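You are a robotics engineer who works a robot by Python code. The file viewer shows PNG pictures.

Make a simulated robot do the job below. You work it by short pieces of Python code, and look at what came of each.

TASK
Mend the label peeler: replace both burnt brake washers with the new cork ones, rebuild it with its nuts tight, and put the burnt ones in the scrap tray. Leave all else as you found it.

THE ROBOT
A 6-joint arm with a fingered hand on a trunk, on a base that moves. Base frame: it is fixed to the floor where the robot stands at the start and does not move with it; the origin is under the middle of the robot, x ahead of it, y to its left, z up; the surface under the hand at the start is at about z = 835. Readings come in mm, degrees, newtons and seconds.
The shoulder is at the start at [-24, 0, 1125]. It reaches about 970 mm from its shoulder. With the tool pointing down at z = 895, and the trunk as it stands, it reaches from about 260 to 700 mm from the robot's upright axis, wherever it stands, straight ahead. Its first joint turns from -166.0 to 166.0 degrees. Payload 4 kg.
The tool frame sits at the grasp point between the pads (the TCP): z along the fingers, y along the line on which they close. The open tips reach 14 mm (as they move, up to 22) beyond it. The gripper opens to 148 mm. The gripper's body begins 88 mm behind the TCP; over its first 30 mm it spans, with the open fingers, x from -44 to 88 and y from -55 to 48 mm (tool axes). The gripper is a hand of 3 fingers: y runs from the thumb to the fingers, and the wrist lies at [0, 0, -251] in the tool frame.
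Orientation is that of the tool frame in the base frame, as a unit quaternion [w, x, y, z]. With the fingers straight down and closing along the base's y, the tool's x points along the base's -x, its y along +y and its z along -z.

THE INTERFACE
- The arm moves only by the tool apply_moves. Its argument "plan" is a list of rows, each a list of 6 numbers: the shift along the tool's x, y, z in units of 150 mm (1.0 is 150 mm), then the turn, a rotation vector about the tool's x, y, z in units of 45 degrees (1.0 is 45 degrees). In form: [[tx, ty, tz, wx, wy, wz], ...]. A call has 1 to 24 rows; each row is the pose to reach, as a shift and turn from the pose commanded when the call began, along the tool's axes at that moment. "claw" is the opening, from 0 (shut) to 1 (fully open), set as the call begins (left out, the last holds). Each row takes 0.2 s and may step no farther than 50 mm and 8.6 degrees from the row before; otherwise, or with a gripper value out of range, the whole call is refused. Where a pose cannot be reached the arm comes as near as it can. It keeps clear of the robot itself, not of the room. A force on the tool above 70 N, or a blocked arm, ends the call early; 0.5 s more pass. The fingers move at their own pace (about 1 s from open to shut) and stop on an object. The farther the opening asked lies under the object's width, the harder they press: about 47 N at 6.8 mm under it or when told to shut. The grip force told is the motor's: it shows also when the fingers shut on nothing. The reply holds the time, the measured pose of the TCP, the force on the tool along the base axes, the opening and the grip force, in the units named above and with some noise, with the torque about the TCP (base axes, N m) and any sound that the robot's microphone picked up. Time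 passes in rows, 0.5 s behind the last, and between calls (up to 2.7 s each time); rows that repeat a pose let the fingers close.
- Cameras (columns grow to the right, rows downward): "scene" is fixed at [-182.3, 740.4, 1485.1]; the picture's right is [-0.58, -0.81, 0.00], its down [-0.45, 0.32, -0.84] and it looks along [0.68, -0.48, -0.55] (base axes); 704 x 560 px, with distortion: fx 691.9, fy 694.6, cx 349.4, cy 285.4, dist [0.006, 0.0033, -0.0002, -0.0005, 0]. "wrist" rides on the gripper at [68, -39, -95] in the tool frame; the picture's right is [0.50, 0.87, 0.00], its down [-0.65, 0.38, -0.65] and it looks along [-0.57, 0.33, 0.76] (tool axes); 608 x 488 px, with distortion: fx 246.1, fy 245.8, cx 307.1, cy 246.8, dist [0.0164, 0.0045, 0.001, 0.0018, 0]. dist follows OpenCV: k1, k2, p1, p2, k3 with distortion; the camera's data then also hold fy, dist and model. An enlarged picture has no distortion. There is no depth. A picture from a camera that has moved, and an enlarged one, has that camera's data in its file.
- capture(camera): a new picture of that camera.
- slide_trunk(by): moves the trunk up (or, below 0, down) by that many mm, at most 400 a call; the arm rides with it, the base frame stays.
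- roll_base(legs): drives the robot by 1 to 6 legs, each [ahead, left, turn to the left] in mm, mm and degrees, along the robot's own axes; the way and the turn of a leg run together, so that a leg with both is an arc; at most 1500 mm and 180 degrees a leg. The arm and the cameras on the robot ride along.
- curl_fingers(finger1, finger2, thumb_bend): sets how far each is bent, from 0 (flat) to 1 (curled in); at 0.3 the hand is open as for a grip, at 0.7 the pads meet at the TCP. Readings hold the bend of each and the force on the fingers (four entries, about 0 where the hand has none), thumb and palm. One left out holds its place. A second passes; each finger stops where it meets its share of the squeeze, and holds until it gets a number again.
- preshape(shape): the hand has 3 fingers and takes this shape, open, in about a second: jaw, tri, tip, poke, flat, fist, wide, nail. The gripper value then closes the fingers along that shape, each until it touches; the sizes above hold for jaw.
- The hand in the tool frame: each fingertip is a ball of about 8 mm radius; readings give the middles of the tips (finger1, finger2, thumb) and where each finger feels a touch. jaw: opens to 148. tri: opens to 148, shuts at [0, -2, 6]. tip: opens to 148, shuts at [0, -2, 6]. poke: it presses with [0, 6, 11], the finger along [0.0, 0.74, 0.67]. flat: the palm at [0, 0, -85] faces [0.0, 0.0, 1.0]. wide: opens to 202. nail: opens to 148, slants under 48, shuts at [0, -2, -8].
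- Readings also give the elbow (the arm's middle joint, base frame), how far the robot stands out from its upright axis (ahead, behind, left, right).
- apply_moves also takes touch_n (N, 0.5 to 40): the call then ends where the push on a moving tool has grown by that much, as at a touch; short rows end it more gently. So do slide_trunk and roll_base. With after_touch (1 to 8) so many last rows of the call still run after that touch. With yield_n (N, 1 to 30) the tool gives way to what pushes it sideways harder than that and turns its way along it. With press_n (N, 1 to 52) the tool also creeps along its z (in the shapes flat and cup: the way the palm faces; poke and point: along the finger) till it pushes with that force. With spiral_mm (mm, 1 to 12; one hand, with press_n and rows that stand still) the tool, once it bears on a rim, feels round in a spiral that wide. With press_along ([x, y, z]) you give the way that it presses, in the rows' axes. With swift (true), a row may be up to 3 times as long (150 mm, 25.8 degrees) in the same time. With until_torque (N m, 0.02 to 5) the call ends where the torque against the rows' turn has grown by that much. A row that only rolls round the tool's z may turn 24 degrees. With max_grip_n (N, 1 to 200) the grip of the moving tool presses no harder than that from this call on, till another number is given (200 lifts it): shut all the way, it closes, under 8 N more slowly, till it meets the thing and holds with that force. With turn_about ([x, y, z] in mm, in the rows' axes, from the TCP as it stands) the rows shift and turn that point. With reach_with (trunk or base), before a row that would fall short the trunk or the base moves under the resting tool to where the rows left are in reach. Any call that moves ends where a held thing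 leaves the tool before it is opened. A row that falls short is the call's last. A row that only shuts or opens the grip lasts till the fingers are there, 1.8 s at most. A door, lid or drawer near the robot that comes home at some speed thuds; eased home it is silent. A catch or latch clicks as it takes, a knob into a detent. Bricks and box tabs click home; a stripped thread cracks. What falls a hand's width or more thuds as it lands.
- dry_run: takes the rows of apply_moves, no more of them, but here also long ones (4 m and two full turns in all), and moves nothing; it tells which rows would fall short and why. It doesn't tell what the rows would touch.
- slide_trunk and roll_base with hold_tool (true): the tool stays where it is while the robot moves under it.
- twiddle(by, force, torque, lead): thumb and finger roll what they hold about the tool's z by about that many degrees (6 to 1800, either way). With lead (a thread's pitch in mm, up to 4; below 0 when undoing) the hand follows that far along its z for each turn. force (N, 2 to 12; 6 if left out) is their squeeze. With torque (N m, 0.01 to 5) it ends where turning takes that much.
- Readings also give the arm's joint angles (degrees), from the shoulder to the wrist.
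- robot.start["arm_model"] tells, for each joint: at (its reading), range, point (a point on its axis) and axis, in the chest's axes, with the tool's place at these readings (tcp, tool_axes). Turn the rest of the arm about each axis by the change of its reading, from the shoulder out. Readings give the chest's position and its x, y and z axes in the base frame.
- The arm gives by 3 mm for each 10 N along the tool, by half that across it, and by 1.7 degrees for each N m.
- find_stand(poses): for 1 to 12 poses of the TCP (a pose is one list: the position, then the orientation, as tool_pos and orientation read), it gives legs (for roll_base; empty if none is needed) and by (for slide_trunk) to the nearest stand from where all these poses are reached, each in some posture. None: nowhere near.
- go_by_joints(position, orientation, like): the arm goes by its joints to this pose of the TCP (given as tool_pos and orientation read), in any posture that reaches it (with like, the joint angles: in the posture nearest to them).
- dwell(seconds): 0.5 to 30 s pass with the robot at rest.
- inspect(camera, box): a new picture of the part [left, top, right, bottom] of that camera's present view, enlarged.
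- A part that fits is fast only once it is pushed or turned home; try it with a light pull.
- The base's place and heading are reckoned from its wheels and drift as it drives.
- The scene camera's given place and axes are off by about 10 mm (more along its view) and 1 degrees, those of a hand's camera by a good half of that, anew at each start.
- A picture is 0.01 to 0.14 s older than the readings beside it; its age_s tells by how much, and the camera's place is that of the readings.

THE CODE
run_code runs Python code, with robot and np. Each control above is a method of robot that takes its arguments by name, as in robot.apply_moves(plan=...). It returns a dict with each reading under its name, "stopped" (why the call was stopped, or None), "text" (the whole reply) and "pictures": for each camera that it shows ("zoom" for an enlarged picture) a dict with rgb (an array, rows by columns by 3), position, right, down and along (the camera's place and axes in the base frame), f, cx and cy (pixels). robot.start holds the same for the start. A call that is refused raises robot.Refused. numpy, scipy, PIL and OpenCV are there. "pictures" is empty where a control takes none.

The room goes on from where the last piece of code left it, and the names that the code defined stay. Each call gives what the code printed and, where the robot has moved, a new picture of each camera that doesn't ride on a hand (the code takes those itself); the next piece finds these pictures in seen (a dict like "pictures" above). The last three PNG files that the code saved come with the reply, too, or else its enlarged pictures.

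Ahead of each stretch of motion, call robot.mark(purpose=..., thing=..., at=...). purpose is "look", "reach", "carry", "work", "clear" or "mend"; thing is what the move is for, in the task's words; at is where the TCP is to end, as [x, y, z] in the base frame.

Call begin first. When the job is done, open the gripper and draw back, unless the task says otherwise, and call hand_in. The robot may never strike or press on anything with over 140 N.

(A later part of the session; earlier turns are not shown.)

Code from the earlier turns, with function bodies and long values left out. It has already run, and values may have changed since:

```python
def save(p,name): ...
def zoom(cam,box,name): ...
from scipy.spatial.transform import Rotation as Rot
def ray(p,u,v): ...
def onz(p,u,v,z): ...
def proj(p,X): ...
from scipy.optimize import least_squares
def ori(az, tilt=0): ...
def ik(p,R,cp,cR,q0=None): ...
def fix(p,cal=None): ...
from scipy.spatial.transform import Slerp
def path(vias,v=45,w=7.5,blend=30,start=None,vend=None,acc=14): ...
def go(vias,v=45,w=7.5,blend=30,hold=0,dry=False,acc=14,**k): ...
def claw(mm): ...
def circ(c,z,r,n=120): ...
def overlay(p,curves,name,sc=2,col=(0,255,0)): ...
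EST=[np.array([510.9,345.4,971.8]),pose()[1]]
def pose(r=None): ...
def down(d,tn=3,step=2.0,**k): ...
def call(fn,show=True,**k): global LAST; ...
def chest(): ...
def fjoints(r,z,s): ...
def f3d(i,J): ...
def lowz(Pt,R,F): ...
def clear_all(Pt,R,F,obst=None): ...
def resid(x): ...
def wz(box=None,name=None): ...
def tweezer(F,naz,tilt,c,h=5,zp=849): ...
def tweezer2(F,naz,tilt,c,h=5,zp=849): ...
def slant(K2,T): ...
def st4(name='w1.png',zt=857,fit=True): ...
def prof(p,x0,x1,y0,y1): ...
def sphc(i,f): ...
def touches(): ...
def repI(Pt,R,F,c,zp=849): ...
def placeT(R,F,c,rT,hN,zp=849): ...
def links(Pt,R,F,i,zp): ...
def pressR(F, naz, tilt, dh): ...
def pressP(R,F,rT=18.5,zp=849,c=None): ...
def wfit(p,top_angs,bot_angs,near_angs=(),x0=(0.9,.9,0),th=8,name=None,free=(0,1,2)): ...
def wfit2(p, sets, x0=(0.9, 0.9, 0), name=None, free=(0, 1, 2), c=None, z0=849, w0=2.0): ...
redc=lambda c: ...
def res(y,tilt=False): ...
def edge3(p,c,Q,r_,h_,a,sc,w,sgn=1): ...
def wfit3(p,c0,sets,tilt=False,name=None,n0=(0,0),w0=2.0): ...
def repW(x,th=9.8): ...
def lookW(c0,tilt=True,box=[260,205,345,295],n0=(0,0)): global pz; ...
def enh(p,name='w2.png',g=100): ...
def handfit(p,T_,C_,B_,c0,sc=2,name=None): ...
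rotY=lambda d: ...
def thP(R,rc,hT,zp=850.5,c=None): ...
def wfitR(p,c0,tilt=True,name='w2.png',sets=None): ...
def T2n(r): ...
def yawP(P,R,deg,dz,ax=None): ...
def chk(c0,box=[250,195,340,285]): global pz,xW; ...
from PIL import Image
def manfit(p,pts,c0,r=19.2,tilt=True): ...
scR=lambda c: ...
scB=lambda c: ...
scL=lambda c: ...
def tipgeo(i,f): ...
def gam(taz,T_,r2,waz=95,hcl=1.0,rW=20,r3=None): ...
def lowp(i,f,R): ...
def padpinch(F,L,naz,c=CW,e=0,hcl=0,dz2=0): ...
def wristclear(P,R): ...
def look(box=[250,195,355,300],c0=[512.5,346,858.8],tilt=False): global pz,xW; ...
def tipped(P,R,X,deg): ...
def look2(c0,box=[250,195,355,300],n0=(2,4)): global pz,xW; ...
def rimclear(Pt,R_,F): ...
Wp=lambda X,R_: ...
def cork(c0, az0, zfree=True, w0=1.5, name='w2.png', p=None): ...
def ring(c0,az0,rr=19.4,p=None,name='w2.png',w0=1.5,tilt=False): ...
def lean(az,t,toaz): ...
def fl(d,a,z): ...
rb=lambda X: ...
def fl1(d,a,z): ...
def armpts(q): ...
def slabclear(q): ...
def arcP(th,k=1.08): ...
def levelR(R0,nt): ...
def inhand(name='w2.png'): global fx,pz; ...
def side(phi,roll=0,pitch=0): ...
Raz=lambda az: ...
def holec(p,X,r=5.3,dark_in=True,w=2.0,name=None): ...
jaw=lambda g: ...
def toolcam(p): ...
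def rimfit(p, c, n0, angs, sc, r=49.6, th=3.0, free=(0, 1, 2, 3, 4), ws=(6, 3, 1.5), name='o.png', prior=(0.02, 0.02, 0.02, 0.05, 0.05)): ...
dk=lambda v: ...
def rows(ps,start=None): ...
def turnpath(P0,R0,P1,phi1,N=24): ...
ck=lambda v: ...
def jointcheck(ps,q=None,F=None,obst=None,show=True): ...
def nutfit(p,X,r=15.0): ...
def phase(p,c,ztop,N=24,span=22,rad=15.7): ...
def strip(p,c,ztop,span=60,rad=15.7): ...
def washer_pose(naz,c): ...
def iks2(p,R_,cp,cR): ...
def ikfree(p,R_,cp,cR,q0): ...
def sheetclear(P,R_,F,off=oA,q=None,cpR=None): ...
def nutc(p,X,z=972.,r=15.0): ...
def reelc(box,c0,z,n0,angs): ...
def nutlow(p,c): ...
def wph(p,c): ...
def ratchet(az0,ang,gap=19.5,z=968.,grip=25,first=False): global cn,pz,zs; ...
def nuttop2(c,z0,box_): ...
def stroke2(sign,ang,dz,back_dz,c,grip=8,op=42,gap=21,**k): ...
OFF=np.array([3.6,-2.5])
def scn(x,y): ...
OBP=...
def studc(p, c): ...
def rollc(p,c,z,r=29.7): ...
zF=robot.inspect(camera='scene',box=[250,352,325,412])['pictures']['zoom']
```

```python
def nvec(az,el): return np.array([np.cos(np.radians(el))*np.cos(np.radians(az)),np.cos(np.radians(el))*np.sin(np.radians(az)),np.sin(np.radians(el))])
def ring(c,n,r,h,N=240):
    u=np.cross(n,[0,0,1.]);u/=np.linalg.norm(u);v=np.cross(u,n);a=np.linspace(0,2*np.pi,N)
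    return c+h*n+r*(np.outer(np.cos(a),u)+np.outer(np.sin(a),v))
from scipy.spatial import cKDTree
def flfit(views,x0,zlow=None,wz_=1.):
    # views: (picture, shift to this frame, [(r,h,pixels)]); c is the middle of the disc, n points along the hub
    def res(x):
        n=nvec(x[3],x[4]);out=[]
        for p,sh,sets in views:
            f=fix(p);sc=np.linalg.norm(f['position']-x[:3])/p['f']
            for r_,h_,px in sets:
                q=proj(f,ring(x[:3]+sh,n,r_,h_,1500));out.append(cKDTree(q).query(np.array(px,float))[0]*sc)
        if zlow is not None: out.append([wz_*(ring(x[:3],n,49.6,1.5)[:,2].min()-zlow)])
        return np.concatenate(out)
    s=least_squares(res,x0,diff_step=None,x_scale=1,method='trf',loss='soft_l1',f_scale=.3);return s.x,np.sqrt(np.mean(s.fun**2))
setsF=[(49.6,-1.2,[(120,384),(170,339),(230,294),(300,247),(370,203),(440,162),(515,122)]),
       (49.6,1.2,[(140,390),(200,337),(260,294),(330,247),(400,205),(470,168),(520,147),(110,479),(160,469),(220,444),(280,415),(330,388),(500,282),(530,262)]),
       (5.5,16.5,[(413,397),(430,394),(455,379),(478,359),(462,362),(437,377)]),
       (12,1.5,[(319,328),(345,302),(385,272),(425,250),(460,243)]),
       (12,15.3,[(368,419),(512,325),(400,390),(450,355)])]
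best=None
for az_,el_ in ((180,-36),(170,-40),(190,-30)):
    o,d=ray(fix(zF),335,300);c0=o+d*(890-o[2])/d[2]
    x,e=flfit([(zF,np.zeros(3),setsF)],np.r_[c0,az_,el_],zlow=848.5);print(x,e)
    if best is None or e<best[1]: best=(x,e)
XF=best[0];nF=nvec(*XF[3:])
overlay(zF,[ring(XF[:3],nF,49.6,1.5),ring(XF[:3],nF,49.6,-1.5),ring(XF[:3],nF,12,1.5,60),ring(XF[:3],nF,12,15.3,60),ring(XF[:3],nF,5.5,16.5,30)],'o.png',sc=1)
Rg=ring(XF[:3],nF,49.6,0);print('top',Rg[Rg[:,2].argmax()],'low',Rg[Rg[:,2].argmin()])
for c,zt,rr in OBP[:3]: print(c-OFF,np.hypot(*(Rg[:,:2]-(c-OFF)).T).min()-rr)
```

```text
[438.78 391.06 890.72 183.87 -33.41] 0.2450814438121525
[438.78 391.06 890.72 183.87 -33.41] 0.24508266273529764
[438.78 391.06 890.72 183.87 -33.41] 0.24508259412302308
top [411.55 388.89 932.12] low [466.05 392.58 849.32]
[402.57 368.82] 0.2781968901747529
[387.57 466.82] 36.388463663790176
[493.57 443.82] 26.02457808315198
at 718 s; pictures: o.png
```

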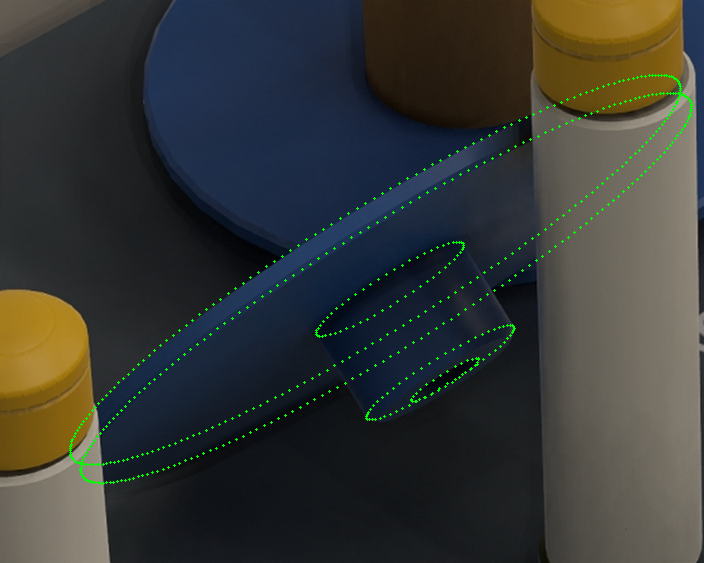

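```python
CF=XF[:3]+np.r_[OFF,0]
def facepinch(C,n,al,dist=39,y0=-2.2):
    t=np.array([0,0,1.])-n*n[2];t/=np.linalg.norm(t);l=np.cross(n,t);l*=np.sign(l[1]);u=np.cos(np.radians(al))*t+np.sin(np.radians(al))*l
    z=-u;y=-n;R_=np.stack([np.cross(y,z),y,z],1);return C-R_@[0,y0,dist],R_
def iks3(p,R_):
    out=[]
    for s5,s6 in ((0,50),(90,40),(-90,40),(160,40),(-160,40),(0,-40),(90,-60),(-90,-60)):
        for s7 in (-120,0,120):
            q,e=ik(np.array(p,float),R_,*chest(),np.array([-20,30,0,100,s5,s6,s7],float))
            if e<1 and not any(np.abs(q-o).max()<2 for o in out): out.append(q)
    return [np.round(o).astype(int).tolist() for o in out]
for al in (0,8,15,22,30):
    Pp,Rp=facepinch(CF,nF,al)
    print(al,Pp,[np.round(clear_all(Pp-Rp[:,2]*s,Rp,jaw(g),OBP[:3])).tolist() for s,g in ((0,28),(0,2),(20,28),(40,28))],iks3(Pp,Rp))
for c in ((410,700),(390,690),(430,690)):
    print(c,proj(fix(seen['scene']),[c[0],c[1],835]),iks3([*c,855],ori(0)))
    for ph in (10,25,40):
        Rl=side(ph,0,0)@Rot.from_rotvec([np.radians(22),0,0]).as_matrix()@Rot.from_rotvec([0,0,np.pi]).as_matrix()
        Pl=np.r_[c,835+1.5+49.6*np.sin(np.radians(22))]-Rl@[0,-1.5,39]
        print('  ',ph,np.round(Rl[:,2],2),Pl,lowz(Pl,Rl,jaw(20)),min(clear_all(Pl,Rl,jaw(20),OBP)),iks3(Pl,Rl))
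zs=zoom('scene',[0,380,220,556],'z.png')
```

```text
0 [422.78 387.24 924.49] [[-1.0, 25.0, 48.0], [-7.0, 30.0, 58.0], [-8.0, 30.0, 58.0], [-6.0, 40.0, 69.0]] [[-23, 18, 0, 135, 57, -20, -34], [-23, 18, 0, 135, -123, 20, 146]]
8 [422.63 392.66 924.17] [[-4.0, 18.0, 45.0], [-7.0, 20.0, 54.0], [-6.0, 20.0, 54.0], [-4.0, 27.0, 64.0]] [[-28, 20, 0, 132, 81, -28, -53], [-28, 20, 0, 132, -99, 28, 127]]
15 [422.83 397.36 923.38] [[-3.0, 12.0, 42.0], [-2.0, 13.0, 50.0], [-0.0, 13.0, 51.0], [2.0, 16.0, 61.0]] [[-32, 23, 0, 127, 94, -35, -61], [-32, 23, 0, 127, -86, 35, 119]]
22 [423.36 401.92 922.12] [[1.0, 7.0, 40.0], [4.0, 6.0, 47.0], [7.0, 9.0, 48.0], [10.0, 8.0, 57.0]] [[-35, 27, 0, 122, 103, -43, -67], [-35, 27, 0, 122, -77, 43, 113]]
30 [424.34 406.88 920.13] [[9.0, 5.0, 36.0], [13.0, 2.0, 44.0], [14.0, 9.0, 44.0], [20.0, 1.0, 53.0]] [[-38, 32, 0, 116, 110, -53, -71], [-38, 32, 0, 116, -70, 53, 109]]
(410, 700) [[ 69.19 540.8 ]] [[-42, 55, 0, 64, -6, 55, 53]]
   10 [ 0.91  0.16 -0.37] [373.84 693.62 868.3 ] {'f1': 849.2, 'f2': 849.2, 'f3': 874.2, 'palm': 857.4, 'cam': 921.9} 39.8 [[-61, 56, 0, 104, -115, 66, -19], [-61, 56, 0, 104, 65, -66, 161]]
   25 [ 0.84  0.39 -0.37] [376.72 684.48 868.3 ] {'f1': 849.2, 'f2': 849.2, 'f3': 874.2, 'palm': 857.4, 'cam': 921.9} 7.2 [[-55, 52, 0, 115, -139, 66, -11], [-55, 52, 0, 115, 41, -66, 169]]
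   40 [ 0.71  0.6  -0.37] [381.87 676.4  868.3 ] {'f1': 849.2, 'f2': 849.2, 'f3': 874.2, 'palm': 857.4, 'cam': 921.9} -16.9 [[-46, 50, 0, 121, -164, 66, -7]]
(390, 690) [[ 84.17 548.84]] [[-42, 52, 0, 71, -7, 52, 54]]
   10 [ 0.91  0.16 -0.37] [353.84 683.62 868.3 ] {'f1': 849.2, 'f2': 849.2, 'f3': 874.2, 'palm': 857.4, 'cam': 921.9} 55.0 [[-62, 55, 0, 107, -114, 68, -17], [-62, 55, 0, 107, 66, -68, 163]]
   25 [ 0.84  0.39 -0.37] [356.72 674.48 868.3 ] {'f1': 849.2, 'f2': 849.2, 'f3': 874.2, 'palm': 857.4, 'cam': 921.9} 26.6 [[-57, 52, 0, 118, -137, 68, -9], [-57, 52, 0, 118, 43, -68, 171]]
   40 [ 0.71  0.6  -0.37] [361.87 666.4  868.3 ] {'f1': 849.2, 'f2': 849.2, 'f3': 874.2, 'palm': 857.4, 'cam': 921.9} -1.6 [[-48, 50, 0, 124, -162, 69, -6]]
(430, 690) [[ 72.61 524.25]] [[-40, 56, 0, 62, -6, 56, 51]]
   10 [ 0.91  0.16 -0.37] [393.84 683.62 868.3 ] {'f1': 849.2, 'f2': 849.2, 'f3': 874.2, 'palm': 857.4, 'cam': 921.9} 17.5 [[-58, 55, 0, 105, -118, 65, -19], [-58, 55, 0, 105, 62, -65, 161]]
   25 [ 0.84  0.39 -0.37] [396.72 674.48 868.3 ] {'f1': 849.2, 'f2': 849.2, 'f3': 874.2, 'palm': 857.4, 'cam': 921.9} -12.9 [[-52, 52, 0, 115, -142, 65, -11], [-52, 52, 0, 115, 38, -65, 169]]
   40 [ 0.71  0.6  -0.37] [401.87 666.4  868.3 ] {'f1': 849.2, 'f2': 849.2, 'f3': 874.2, 'palm': 857.4, 'cam': 921.9} -6.8 []
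at 718 s; pictures: z.png
```

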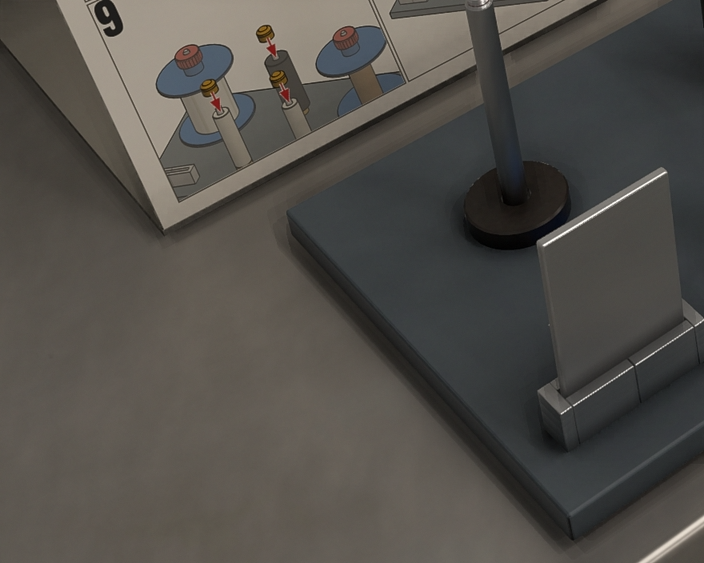

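```python
zs=robot.inspect(camera='scene',box=[365,235,475,345])['pictures']['zoom']
P,R=pose();Ps=P-np.r_[OFF,0]
def fpts(P,R,F): return [P+f3d(i,fjoints(*f))@R.T for i,f in enumerate(F)]
im=None
overlay(zs,[c for c in fpts(Ps,R,[(33.5,5.3,10)]*3)],'o.png',sc=1)
overlay(zs,[c for c in fpts(Ps,R,[(33.5,5.3,33)]*3)],'o2.png',sc=1)
for s in (10,33,45): print(s,fjoints(33.5,5.3,s)[1:3],fjoints(22,6,s)[1:3],fjoints(9,6,s)[1:3])
```

```text
10 [[ 58.24 -41.15]
 [ 37.41 -16.86]] [[ 49.38 -37.91]
 [ 25.91 -16.16]] [[ 37.95 -36.08]
 [ 12.91 -16.16]]
33 [[ 60.21 -42.12]
 [ 45.75 -13.57]] [[ 52.79 -38.96]
 [ 34.25 -12.87]] [[ 42.78 -36.55]
 [ 21.25 -12.87]]
45 [[ 58.52 -41.28]
 [ 49.41 -10.61]] [[ 51.94 -38.67]
 [ 37.91  -9.91]] [[ 42.66 -36.54]
 [ 24.91  -9.91]]
at 718 s; pictures: o.png, o2.png
```

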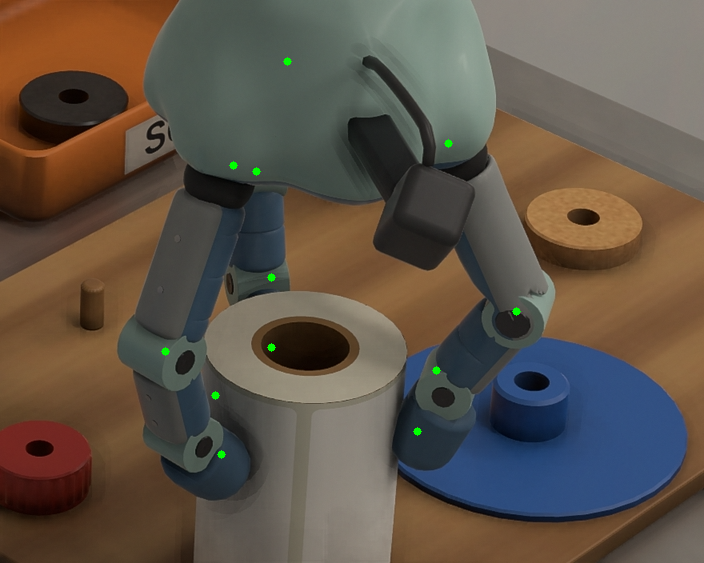

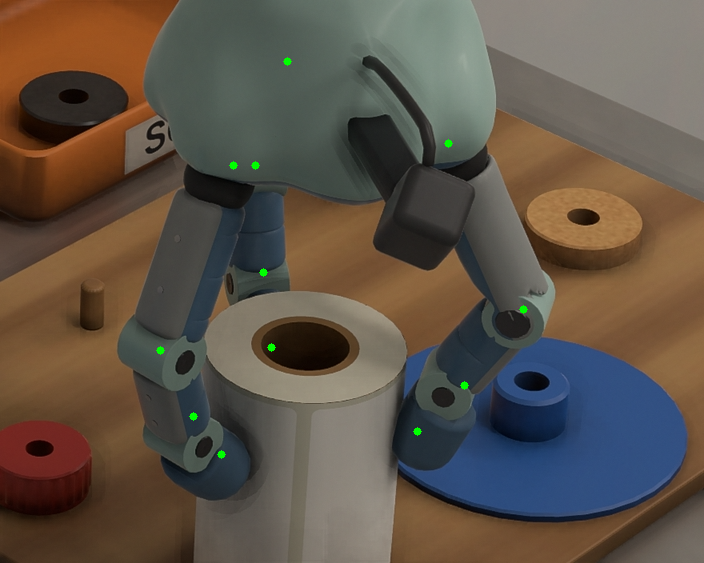

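```python
jaw=lambda g:[(8+g/2,6,35)]*3
def facepinch2(C,n,al,be,ga,rp=33.5,y0=-2.2):
    t=np.array([0,0,1.])-n*n[2];t/=np.linalg.norm(t);l=np.cross(n,t);l*=np.sign(l[1])
    U=lambda a:np.cos(np.radians(a))*t+np.sin(np.radians(a))*l
    X=C+rp*U(al);z=-U(be);y=-n;R_=np.stack([np.cross(y,z),y,z],1)
    R_=Rot.from_rotvec(np.cross(t,-n)*np.radians(ga)).as_matrix()@R_
    return X-R_@[0,y0,5.5],R_
res_=[]
for ga in (0,6,12):
  b=[]
  for al in range(10,61,5):
    for be in range(0,36,5):
        Pp,Rp=facepinch2(CF,nF,al,be,ga)
        c=np.min([clear_all(Pp-Rp[:,2]*s,Rp,jaw(g),OBP[:3]) for s,g in ((0,26),(0,2),(15,26),(30,26),(50,26))],0)
        b.append((c.min(),al,be,ga,c))
  b.sort(key=lambda x:-x[0]);print([(x[1],x[2],x[3],x[4].tolist()) for x in b[:3]],[(x[1],x[2],x[4].tolist()) for x in b if x[1]-x[2]<=15][:2])
```

```text
[(55, 10, 0, [5.1, 5.1, 32.8]), (40, 35, 0, [12.8, 5.0, 31.1]), (50, 30, 0, [14.1, 5.0, 30.9])] [(40, 35, [12.8, 5.0, 31.1]), (35, 35, [10.5, 4.2, 31.9])]
[(60, 10, 6, [10.9, 9.9, 31.0]), (55, 10, 6, [9.5, 10.6, 32.5]), (45, 15, 6, [9.3, 9.8, 34.5])] [(35, 20, [7.7, 9.5, 35.1]), (40, 30, [13.4, 7.6, 31.7])]
[(60, 10, 12, [15.6, 15.6, 30.8]), (50, 15, 12, [14.7, 14.2, 32.1]), (55, 10, 12, [14.1, 15.8, 32.1])] [(35, 25, [13.2, 12.2, 32.6]), (40, 25, [15.1, 12.2, 31.8])]
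at 718 s; pictures: none, as the robot has not moved
```

```python
Pp,Rp=facepinch2(CF,nF,40,25,11)
P,R=pose();RP_=P[:2].copy()
Ps_=Pp-Rp[:,2]*48
print(Pp,Ps_,iks3(Ps_,Rp),np.degrees(Rot.from_matrix(R.T@Rp).as_rotvec()))
sl=Slerp([0,1],Rot.from_matrix([R,Rp]))
ps=[(P,R)]+path([(np.r_[P[:2],950],R,0),(np.r_[P[:2]+[-8,25],1020],sl(.25).as_matrix(),30),(Ps_-Rp[:,2]*50,sl(.93).as_matrix(),20),(Ps_,Rp)],v=34,w=8.4,acc=14)
print(len(ps),[np.round(p[0]) for p in ps]);OBQ=OBP+[(RP_,921,29),(CF[:2],933,40)]
Q=jointcheck(ps[3:],F=jaw(70),obst=OBQ[:-1]);print([min(clear_all(p_,R_,jaw(70),OBQ[:-1])) for p_,R_ in ps])
print(robot.dry_run(plan=rows(ps))['text'] if len(ps)<=24 else '')
```

```text
[426.8  411.42 917.59] [408.88 430.54 957.81] [[-38, 25, 0, 112, -52, 51, 85], [-38, 25, 0, 112, 128, -51, -95]] [-14.61 -30.32  36.11]
16 [array([459., 169., 905.]), array([459., 169., 915.]), array([459., 169., 937.]), array([457., 175., 968.]), array([454., 186., 998.]), array([ 447.,  209., 1017.]), array([ 440.,  241., 1016.]), array([ 433.,  272., 1014.]), array([ 425.,  303., 1011.]), array([ 418.,  334., 1009.]), array([ 410.,  365., 1006.]), array([ 403.,  396., 1004.]), array([ 396.,  428., 1002.]), array([397., 443., 984.]), array([405., 434., 965.]), array([409., 431., 958.])]
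13 max joint step 14.8 err 0.0 clear 18.1 end [-38.  25.   0. 112. -52.  51.  85.] min|q6| 37
[5.5, 5.5, 8.8, 33.4, 61.4, 71.8, 60.3, 50.8, 43.3, 35.6, 33.6, 37.7, 28.3, 18.1, 19.4, 22.4]
every row is in reach
fingertips at the last pose, as now bent (base frame): [[429.0, 456.0, 948.0], [423.0, 403.0, 971.0], [380.0, 426.0, 940.0]]
at 718 s; pictures: scene
```

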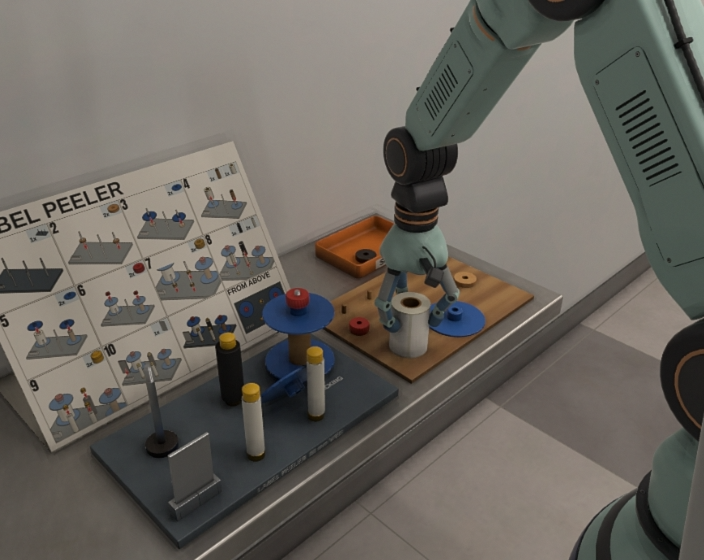

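```python
robot.mark(purpose='mend',thing='lower flange of the label reel',at=[float(v) for v in Pp])
r=call('apply_moves',plan=rows([ps[0]]+ps),claw=claw(70))
w=wz(None,'w.png')
pz=wz([200,80,420,280],None)
overlay(pz,[ring(CF,nF,49.6,1.5),ring(CF,nF,49.6,-1.5),ring(CF,nF,12,1.5,60),ring(CF,nF,12,15.3,60),ring(CF,nF,5.5,16.5,30)]+[circ(c,zt,rr,40) for c,zt,rr in OBP[:2]],'o.png',sc=1)
Image.fromarray(np.clip(pz['rgb'].astype(float)*1.8,0,255).astype(np.uint8)).save('z.png')
```

```text
t 722.8 pos [409.8 429.6 958.5] az 3.7 z [ 372. -400. -838.] F [0.4, 0.8, 0.1] T [0.0, 0.0, 0.01] gap 70.7 grip 0.0 stop 
   tips [[36.6, 21.9, 4.7], [-36.7, 23.1, 5.5], [-0.7, -43.1, 6.0]] bend [0.51, 0.51, 0.51] ff [0.0, 0.0, 0.0, 0.0, 0.0, 0.1] q [-37.4, 25.2, 0.0, 112.3, -51.5, 51.5, 85.2]
   est [409.52 429.88 958.29] innov [ 0.92 -0.94  0.69]
at 723 s; pictures: scene, w.png, o.png, z.png
```

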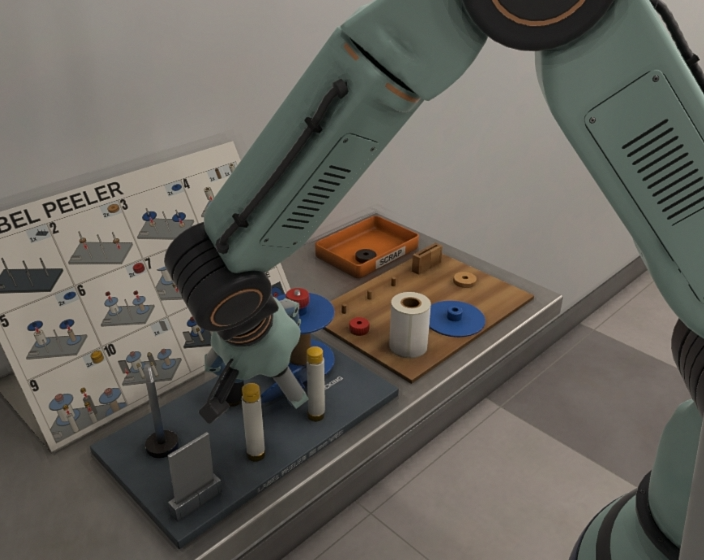

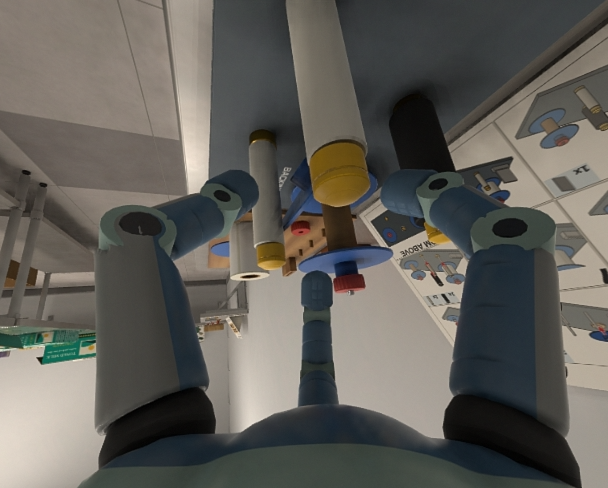

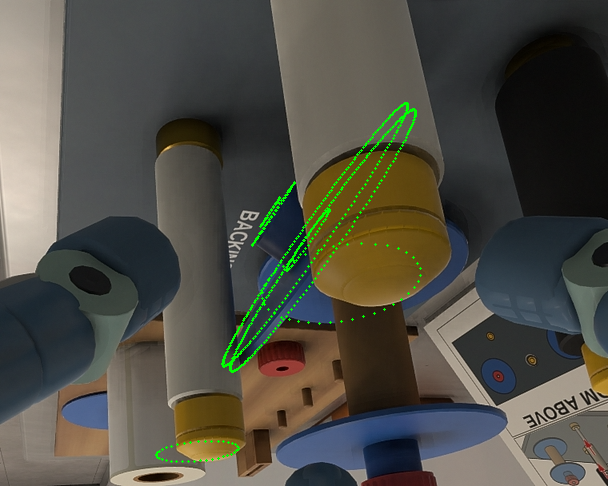

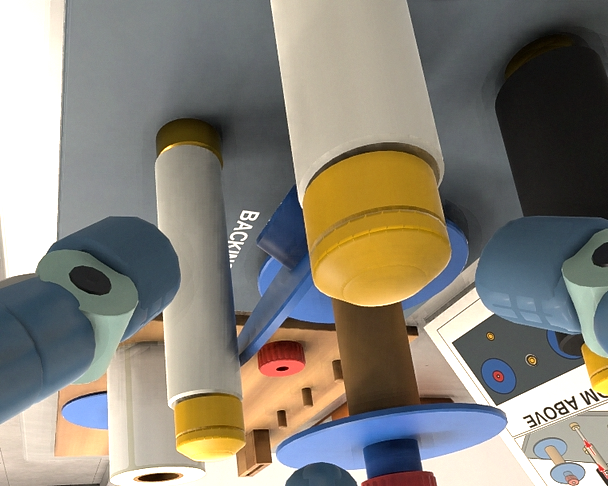

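```python
zs=robot.inspect(camera='scene',box=[225,335,345,431])['pictures']['zoom'];save(zs,'z.png')
```

```text
at 723 s; pictures: z.png
```

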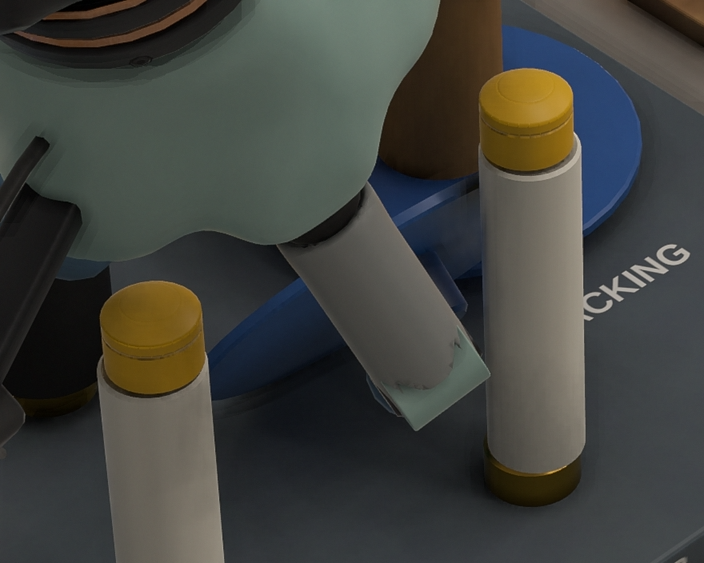

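```python
def tri2(p1,uv1,p2,uv2,sh1):
    o1,d1=ray(fix(p1),*uv1);o2,d2=ray(fix(p2),*uv2);o1=o1+sh1
    t=np.linalg.lstsq(np.stack([d1,-d2],1),o2-o1,rcond=None)[0];return (o1+d1*t[0]+o2+d2*t[1])/2,np.linalg.norm(o1+d1*t[0]-o2-d2*t[1])
O3=np.r_[OFF,0]
print(tri2(zs,(526,86),pz,(211,455),O3),tri2(zs,(150,303),pz,(381,282),O3))
print(onz(fix(zs),532,480,849)+O3,onz(fix(pz),189,135,849), 'scene caps at 956',onz(fix(zs),526,86,956)+O3,onz(fix(zs),150,303,956)+O3,'wrist',onz(fix(pz),211,455,956),onz(fix(pz),381,282,956))
print([c for c,_,_ in OBP[:2]])
```

```text
(array([407.83, 372.48, 958.6 ]), np.float64(0.07615636894373645)) (array([392.75, 471.6 , 958.63]), np.float64(0.08287729632721882))
[405.68 374.71 849.  ] [407.89 376.41 849.  ] scene caps at 956 [410.71 370.64 956.  ] [395.48 470.25 956.  ] wrist [412.16 362.45 956.  ] [396.3 467.8 956. ]
[array([406.17, 366.32]), array([391.17, 464.32])]
at 723 s; pictures: none, as the robot has not moved
```

```python
RL=[(np.array([407.6,373.0]),958.6,11),(np.array([392.7,471.6]),958.6,11),(np.array([497.5,448.5]),958.6,15.5)]
OBP=RL+OBP[3:]
setsW=[(12,15.3,[(257,243),(295,189)]),(12,1.5,[(292,269)]),(49.6,1.4,[(241,337),(262,303),(283,270)]),(49.6,-1.4,[(246,358),(275,322),(305,283)])]
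x,e=flfit([(zF,-O3,setsF),(pz,np.zeros(3),setsW)],np.r_[CF,XF[3:]],zlow=848.5,wz_=.3);print(x,e)
Rg=ring(x[:3],nvec(*x[3:]),49.6,1.5);print('to roller',np.hypot(*(Rg[:,:2]-RL[0][0]).T).min()-10.6,'low',Rg[:,2].min())
CF=x[:3];nF=nvec(*x[3:])
for ga in (8,11,14):
  b=[]
  for al in range(25,61,5):
    for be in range(10,41,5):
        Pp,Rp=facepinch2(CF,nF,al,be,ga)
        c=np.min([clear_all(Pp-Rp[:,2]*s,Rp,jaw(g),RL) for s,g in ((0,26),(0,2),(15,26),(30,26),(50,26))],0)
        b.append((c.min(),al,be,ga,c))
  b.sort(key=lambda x:-x[0]);print([(x_[1],x_[2],x_[3],x_[4].tolist()) for x_ in b[:2]],[(x_[1],x_[2],x_[4].tolist()) for x_ in b if x_[1]-x_[2]<=20][:3])
```

```text
[445.36 386.9  887.9  184.21 -33.38] 0.6084043520074245
to roller 0.16015110595797033 low 845.6564901124161
[(55, 15, 8, [9.1, 8.4, 29.0]), (60, 10, 8, [8.2, 11.2, 28.9])] [(40, 20, [6.9, 8.9, 31.3]), (30, 25, [5.8, 6.0, 31.6]), (35, 20, [5.7, 10.5, 32.3])]
[(60, 10, 11, [11.0, 12.7, 27.9]), (50, 15, 11, [10.5, 12.1, 29.4])] [(40, 20, [9.4, 10.4, 30.4]), (35, 20, [8.1, 12.1, 31.2]), (30, 25, [7.9, 7.5, 30.6])]
[(50, 15, 14, [13.1, 13.8, 28.5]), (55, 10, 14, [12.8, 13.9, 28.2])] [(40, 20, [11.8, 12.3, 29.4]), (35, 20, [10.4, 13.2, 30.2]), (35, 15, [9.3, 14.6, 31.3])]
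at 723 s; pictures: none, as the robot has not moved
```

```python
CF=np.array([444.3,387.5,888.9])
Pp,Rp=facepinch2(CF,nF,40,20,13,rp=33,y0=-3.2)
r=go([(Pp-Rp[:,2]*42,Rp,3),(Pp-Rp[:,2]*27,Rp)],v=7,w=3,acc=5,claw=claw(27),max_grip_n=18)
pz=wz([220,100,420,280],None)
overlay(pz,[ring(CF,nF,49.6,1.5,90),ring(CF,nF,49.6,-1.5,90),ring(CF,nF,12,1.5,40),ring(CF,nF,12,15.3,40),np.array([EST[0]+EST[1]@[0,-4.7,s] for s in (6,20,33)])],'o.png',sc=1)
Image.fromarray(np.clip(pz['rgb'].astype(float)*1.8,0,255).astype(np.uint8)).save('w.png')
zs=zoom('scene',[225,335,345,431],'z.png')
```

```text
t 724.3 pos [419.7 418.7 939.3] az 4.1 z [ 352. -320. -880.] F [0.3, -0.3, 0.0] T [0.01, -0.03, -0.03] gap 23.8 grip 0.0 stop 
   tips [[13.1, 8.0, 4.3], [-14.0, 8.2, 4.5], [-0.3, -17.1, 4.4]] bend [0.67, 0.67, 0.64] ff [0.0, 0.0, 0.0, 0.0, 0.0, 0.0] q [-33.1, 24.8, 0.0, 114.4, -51.4, 43.2, 81.5]
   est [420.14 418.37 939.57] innov [-0.74  0.54 -0.45]
at 724 s; pictures: scene, o.png, w.png, z.png
```

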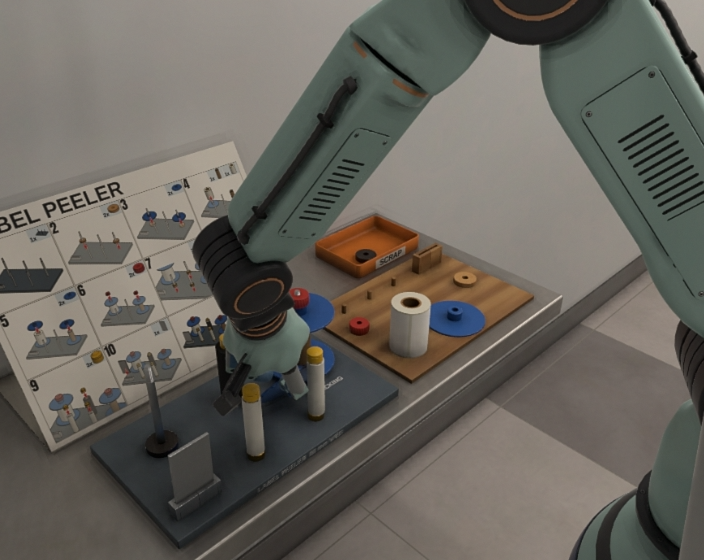

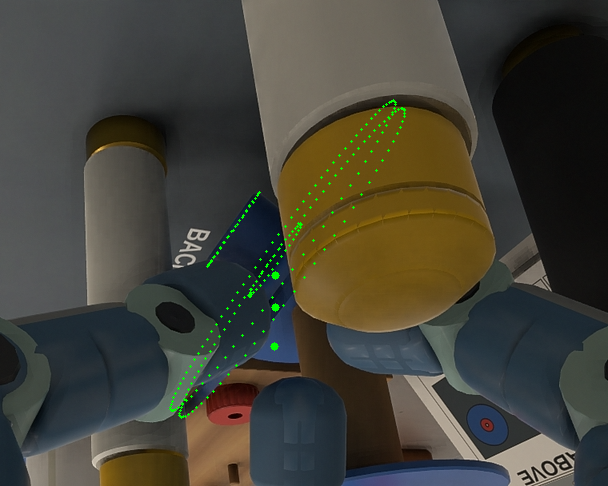

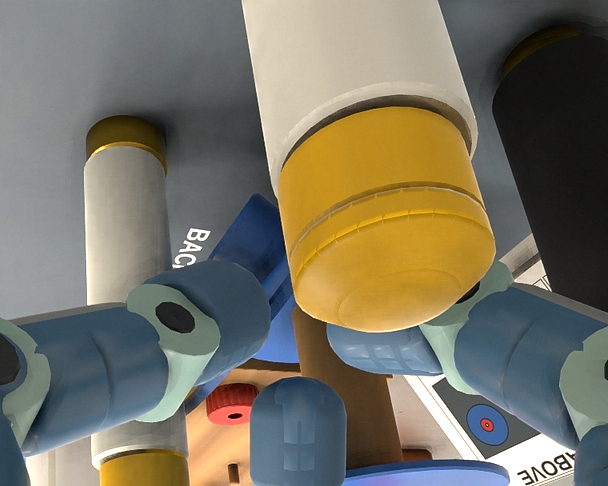

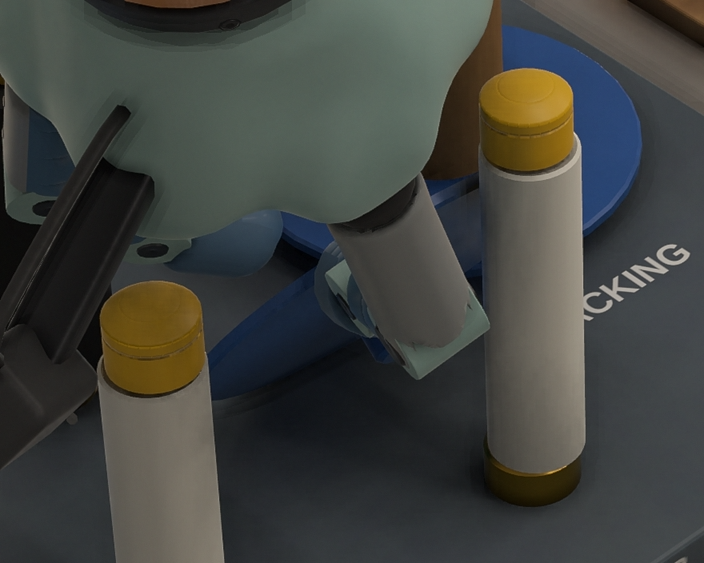

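```python
t_=np.array([0,0,1.])-nF*nF[2];t_/=np.linalg.norm(t_);l_=np.cross(nF,t_);l_*=np.sign(l_[1]);U20=np.cos(np.radians(20))*t_+np.sin(np.radians(20))*l_
Pq=Pp+Rp[:,1]*1.3
pts=[Pq+U20*s for s in (25.5,23,19,14,9,4.5,1.5,0)]
print([min(clear_all(p_,Rp,jaw(32),RL)) for p_ in pts])
r=call('apply_moves',plan=rows([(p_,Rp) for p_ in pts]),claw=claw(32))
pz=wz([220,100,420,280],None)
overlay(pz,[ring(CF,nF,49.6,1.5,90),ring(CF,nF,49.6,-1.5,90),ring(CF,nF,12,1.5,40),ring(CF,nF,12,15.3,40),np.array([EST[0]+EST[1]@[0,-4.7,s] for s in (6,)])],'o.png',sc=1)
Image.fromarray(np.clip(pz['rgb'].astype(float)*1.8,0,255).astype(np.uint8)).save('w.png')
zs=zoom('scene',[225,335,345,431],'z.png')
```

```text
[8.9, 9.0, 9.5, 10.4, 11.6, 12.9, 14.0, 12.9]
t 726.2 pos [431.3 410.1 917.7] az 4.1 z [ 347. -317. -883.] F [0.7, 0.2, 0.5] T [0.01, -0.01, 0.02] gap 31.2 grip 0.1 stop 
   tips [[20.8, 12.3, 6.3], [-20.3, 12.2, 6.8], [0.1, -24.1, 5.8]] bend [0.61, 0.62, 0.61] ff [0.1, 0.0, 0.1, 0.1, 0.1, 0.0] q [-31.0, 27.6, 0.0, 114.0, -53.6, 40.5, 82.6]
   est [431.25 409.98 917.32] innov [0.16 0.41 1.28]
at 726 s; pictures: scene, o.png, w.png, z.png
```

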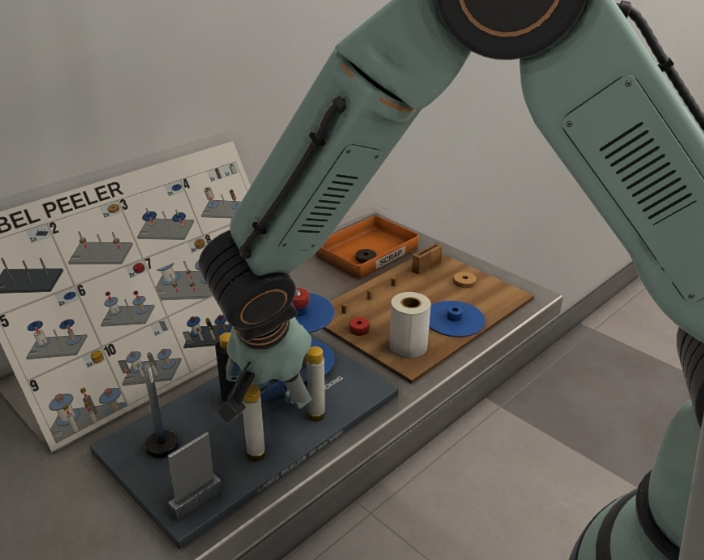

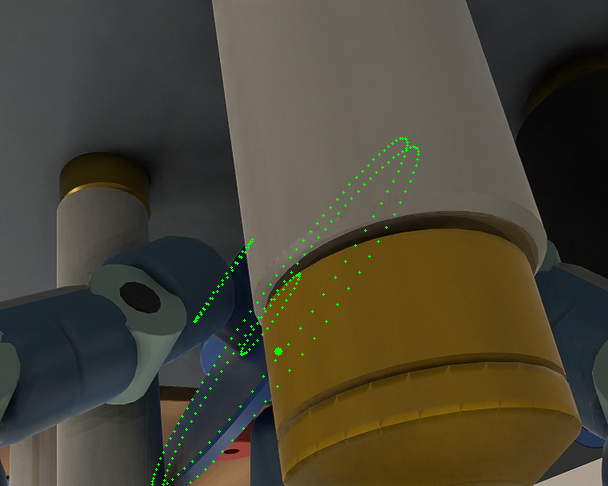

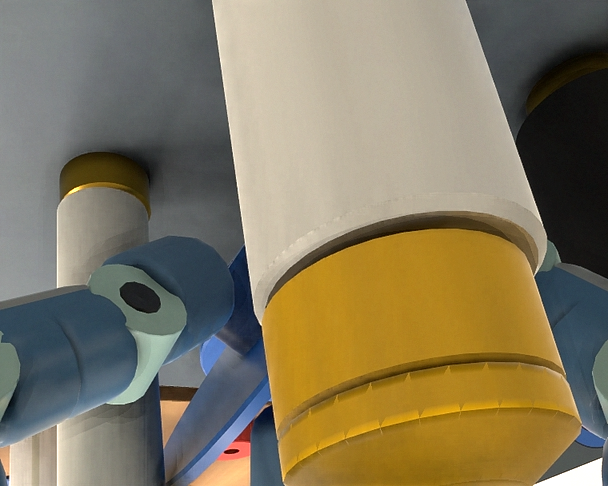

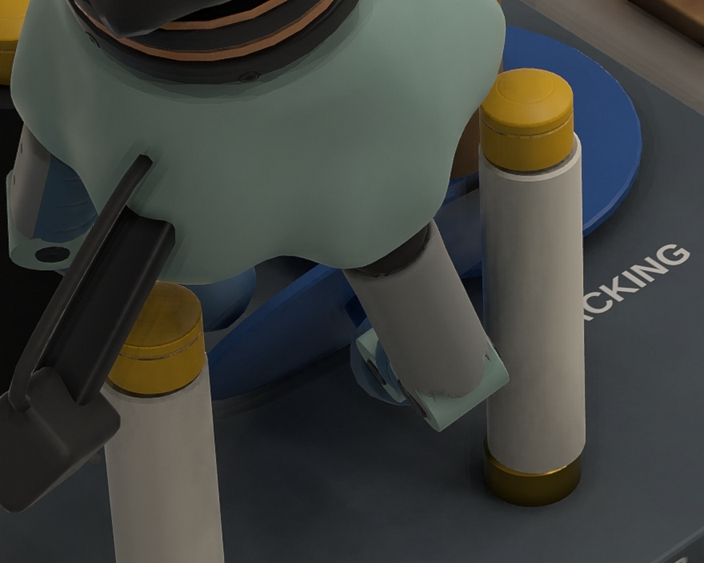

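```python
r=call('apply_moves',plan=rows([(Pp-Rp[:,1]*.3,Rp)]*3),claw=0,max_grip_n=18)
touches()
pz=wz([220,100,420,280],None)
Image.fromarray(np.clip(pz['rgb'].astype(float)*1.8,0,255).astype(np.uint8)).save('w.png')
zs=zoom('scene',[225,335,345,431],'z.png')
```

```text
t 727.3 pos [430.3 411.5 914.7] az 4.1 z [ 347. -317. -883.] F [-0.6, 0.3, 0.2] T [-0.02, 0.01, -0.01] gap 5.5 grip 0.1 stop 
   tips [[9.6, 6.3, 6.6], [-9.8, 5.9, 6.2], [-0.2, -11.9, 6.6]] bend [0.68, 0.68, 0.68] ff [0.8, 0.3, 0.0, 0.0, 1.2, 0.1] q [-31.0, 27.7, 0.0, 114.2, -53.9, 40.3, 83.1]
   >> mean force: [0.51, -0.1, 0.21]
   >> touch: [[10.0, -1.2, 8.7], [-9.5, -0.9, 8.6], [-0.2, -4.8, 4.6]]
   est [430.1  410.92 915.05] innov [ 0.65  1.92 -1.16]
  touch 0 from tip (world) [-6.26 -0.8  -4.58] at [432.52 417.54 903.76]
  touch 1 from tip (world) [-5.51 -0.94 -4.57] at [431.79 399.15 910.2 ]
  touch 2 from tip (world) [5.94 1.12 4.22] at [427.21 408.95 909.39]
  tips (world) [array([437.3 , 400.09, 914.76]), array([421.27, 407.84, 905.17])]
at 727 s; pictures: scene, w.png, z.png
```

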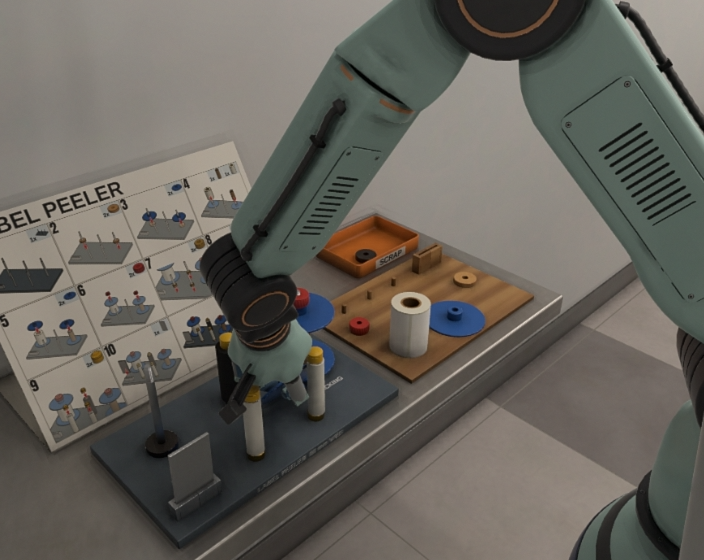

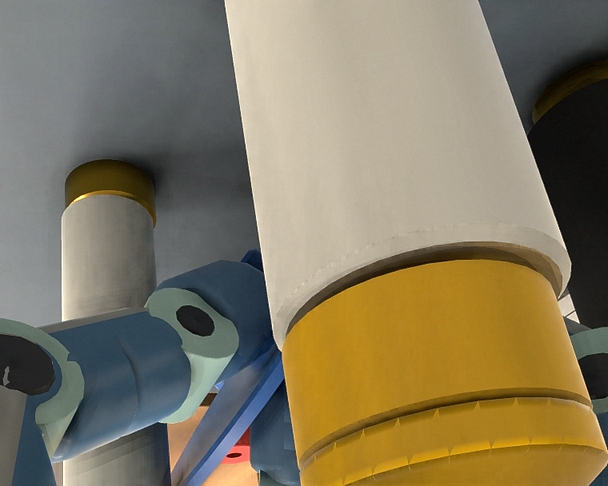

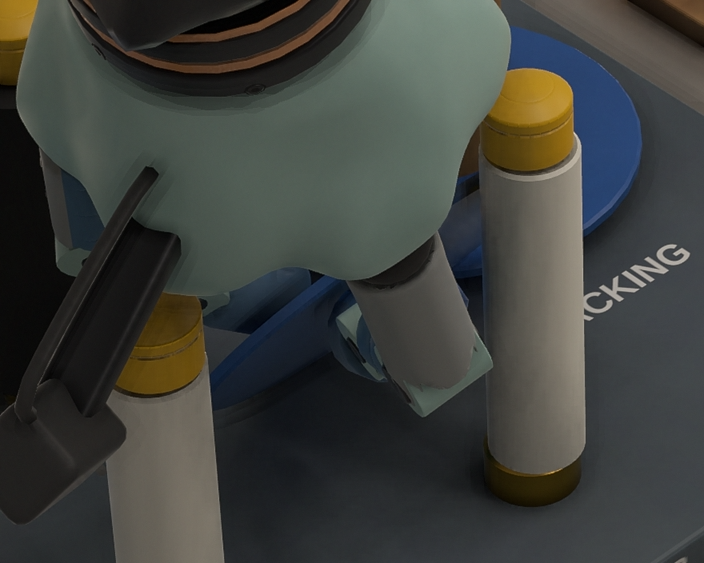

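```python
P,R=pose()
ps=[(P+d,Rp) for d in np.array([[0,0,0],[0,0,.5],[.3,0,2],[1,.3,5],[2,.6,10],[2.5,1,17],[2.5,1,26],[2.5,1,36],[2.5,1,45]])]
r=call('apply_moves',plan=rows(ps),claw=0,max_grip_n=18)
touches()
pz=wz([220,100,420,280],None)
Image.fromarray(np.clip(pz['rgb'].astype(float)*1.8,0,255).astype(np.uint8)).save('w.png')
zs=zoom('scene',[225,325,345,421],'z.png')
```

```text
t 729.6 pos [431.8 411.3 958.3] az 4.5 z [ 355. -314. -881.] F [-0.2, -0.8, 0.5] T [-0.02, 0.01, 0.02] gap 4.1 grip 18.2 stop 
   tips [[1.3, 5.0, 3.4], [-5.0, 4.3, 4.0], [0.2, -8.9, 5.0]] bend [0.72, 0.71, 0.68] ff [0.0, 0.0, 0.0, 0.0, 16.7, 0.0] q [-31.5, 22.6, 0.0, 113.3, -49.2, 44.2, 76.5]
   >> touch: [-, -, [0.0, -4.2, 5.0]]
   est [432.04 411.49 958.82] innov [-0.8  -0.62 -1.75]
  touch 2 from tip (world) [4.38 0.14 1.7 ] at [429.88 409.61 952.95]
  tips (world) [array([437.23, 405.8 , 958.4 ]), array([425.5 , 409.47, 951.25])]
at 730 s; pictures: scene, w.png, z.png
```

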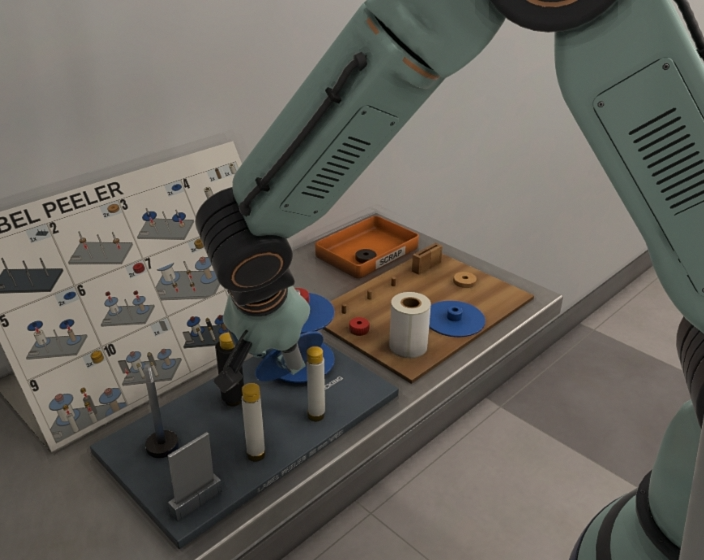

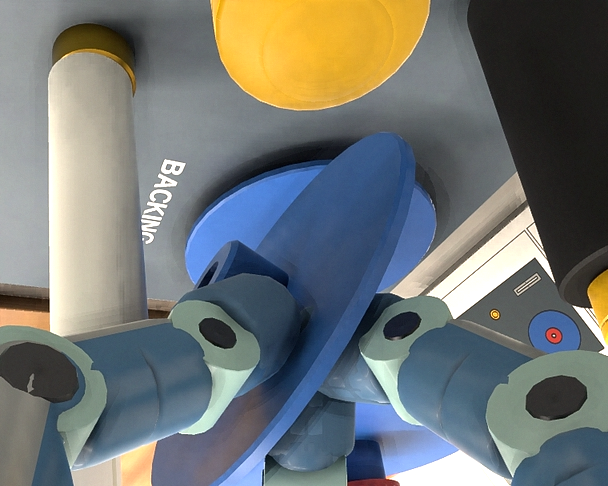

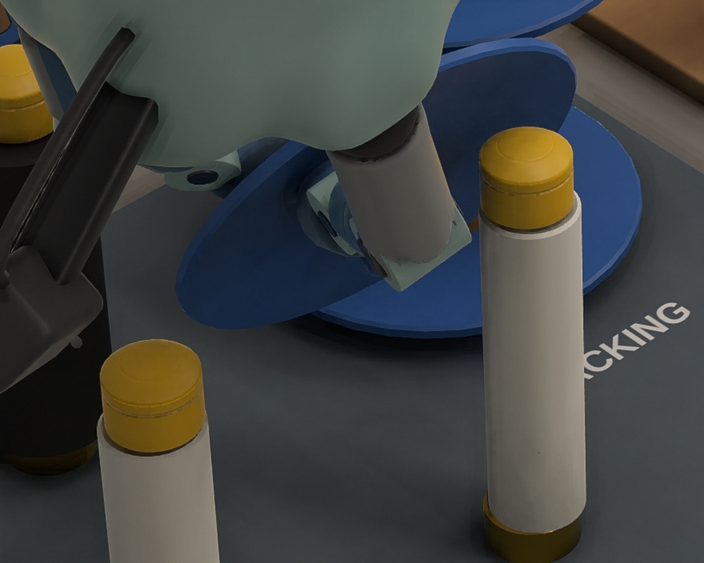

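```python
P,R=pose()
setsW=[(49.6,1.3,[(262,245),(290,210),(320,175),(350,146),(375,133),(190,392),(168,425),(155,460)]),(49.6,-1.3,[(405,140),(415,165),(412,200),(395,255),(370,310),(330,375),(290,430),(255,470)]),(12,15.3,[(237,240)]),(5.5,16.5,[(218,264),(200,287)])]
n0=-R[:,1];x0=np.r_[P+R@[-11,-2,36],np.degrees(np.arctan2(n0[1],n0[0])),np.degrees(np.arcsin(n0[2]))]
x,e=flfit([(pz,np.zeros(3),setsW)],x0);nn=nvec(*x[3:]);FT2=R.T@(x[:3]-P);NT2=R.T@nn;print(x,e,FT2,NT2)
overlay(pz,[ring(x[:3],nn,49.6,1.5,90),ring(x[:3],nn,49.6,-1.5,90),ring(x[:3],nn,12,15.3,40)],'o.png',sc=1)
def laypose(c,ph,pit=20,h=835.):
    Rl=side(ph,0,0)@Rot.from_rotvec([np.radians(pit),0,0]).as_matrix()@Rot.from_rotvec([0,0,np.pi]).as_matrix()
    low=ring(Rl@FT2,Rl@NT2,49.6,-1.5)[:,2].min();return np.r_[np.array(c)-(Rl@FT2)[:2],h-low],Rl
LAY=np.array([405.,692.]);Pl,Rl=laypose(LAY,10,19)
print(Pl,lowz(Pl,Rl,jaw(22)),min(clear_all(Pl,Rl,jaw(22),OBP)),iks3(Pl,Rl),Rl@NT2)
def zroll(R0,R1):
    # swing of the tool's z and the roll that is left
    z0,z1=R0[:,2],R1[:,2];v=np.cross(z0,z1);sw=v/np.linalg.norm(v)*np.arccos(z0@z1);Rs=Rot.from_rotvec(sw).as_matrix()@R0
    return sw,np.degrees(Rot.from_matrix(Rs.T@R1).as_rotvec()[2])
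print(np.degrees(np.linalg.norm(zroll(R,Rl)[0])),zroll(R,Rl)[1])
```

```text
[ 442.68  390.67  933.17 -179.14  -25.16] 0.5939023304018061 [-10.99  -0.49  32.93] [ 0.08 -1.    0.06]
[376.09 675.75 865.9 ] {'f1': 843.9, 'f2': 843.9, 'f3': 873.4, 'palm': 849.8, 'cam': 915.3} 34.0 [[-60, 56, 0, 107, -118, 70, -15], [-60, 56, 0, 107, 62, -70, 165]] [ 0.39 -0.01  0.92]
55.68954294673657 -174.81619760167692
at 730 s; pictures: o.png
```

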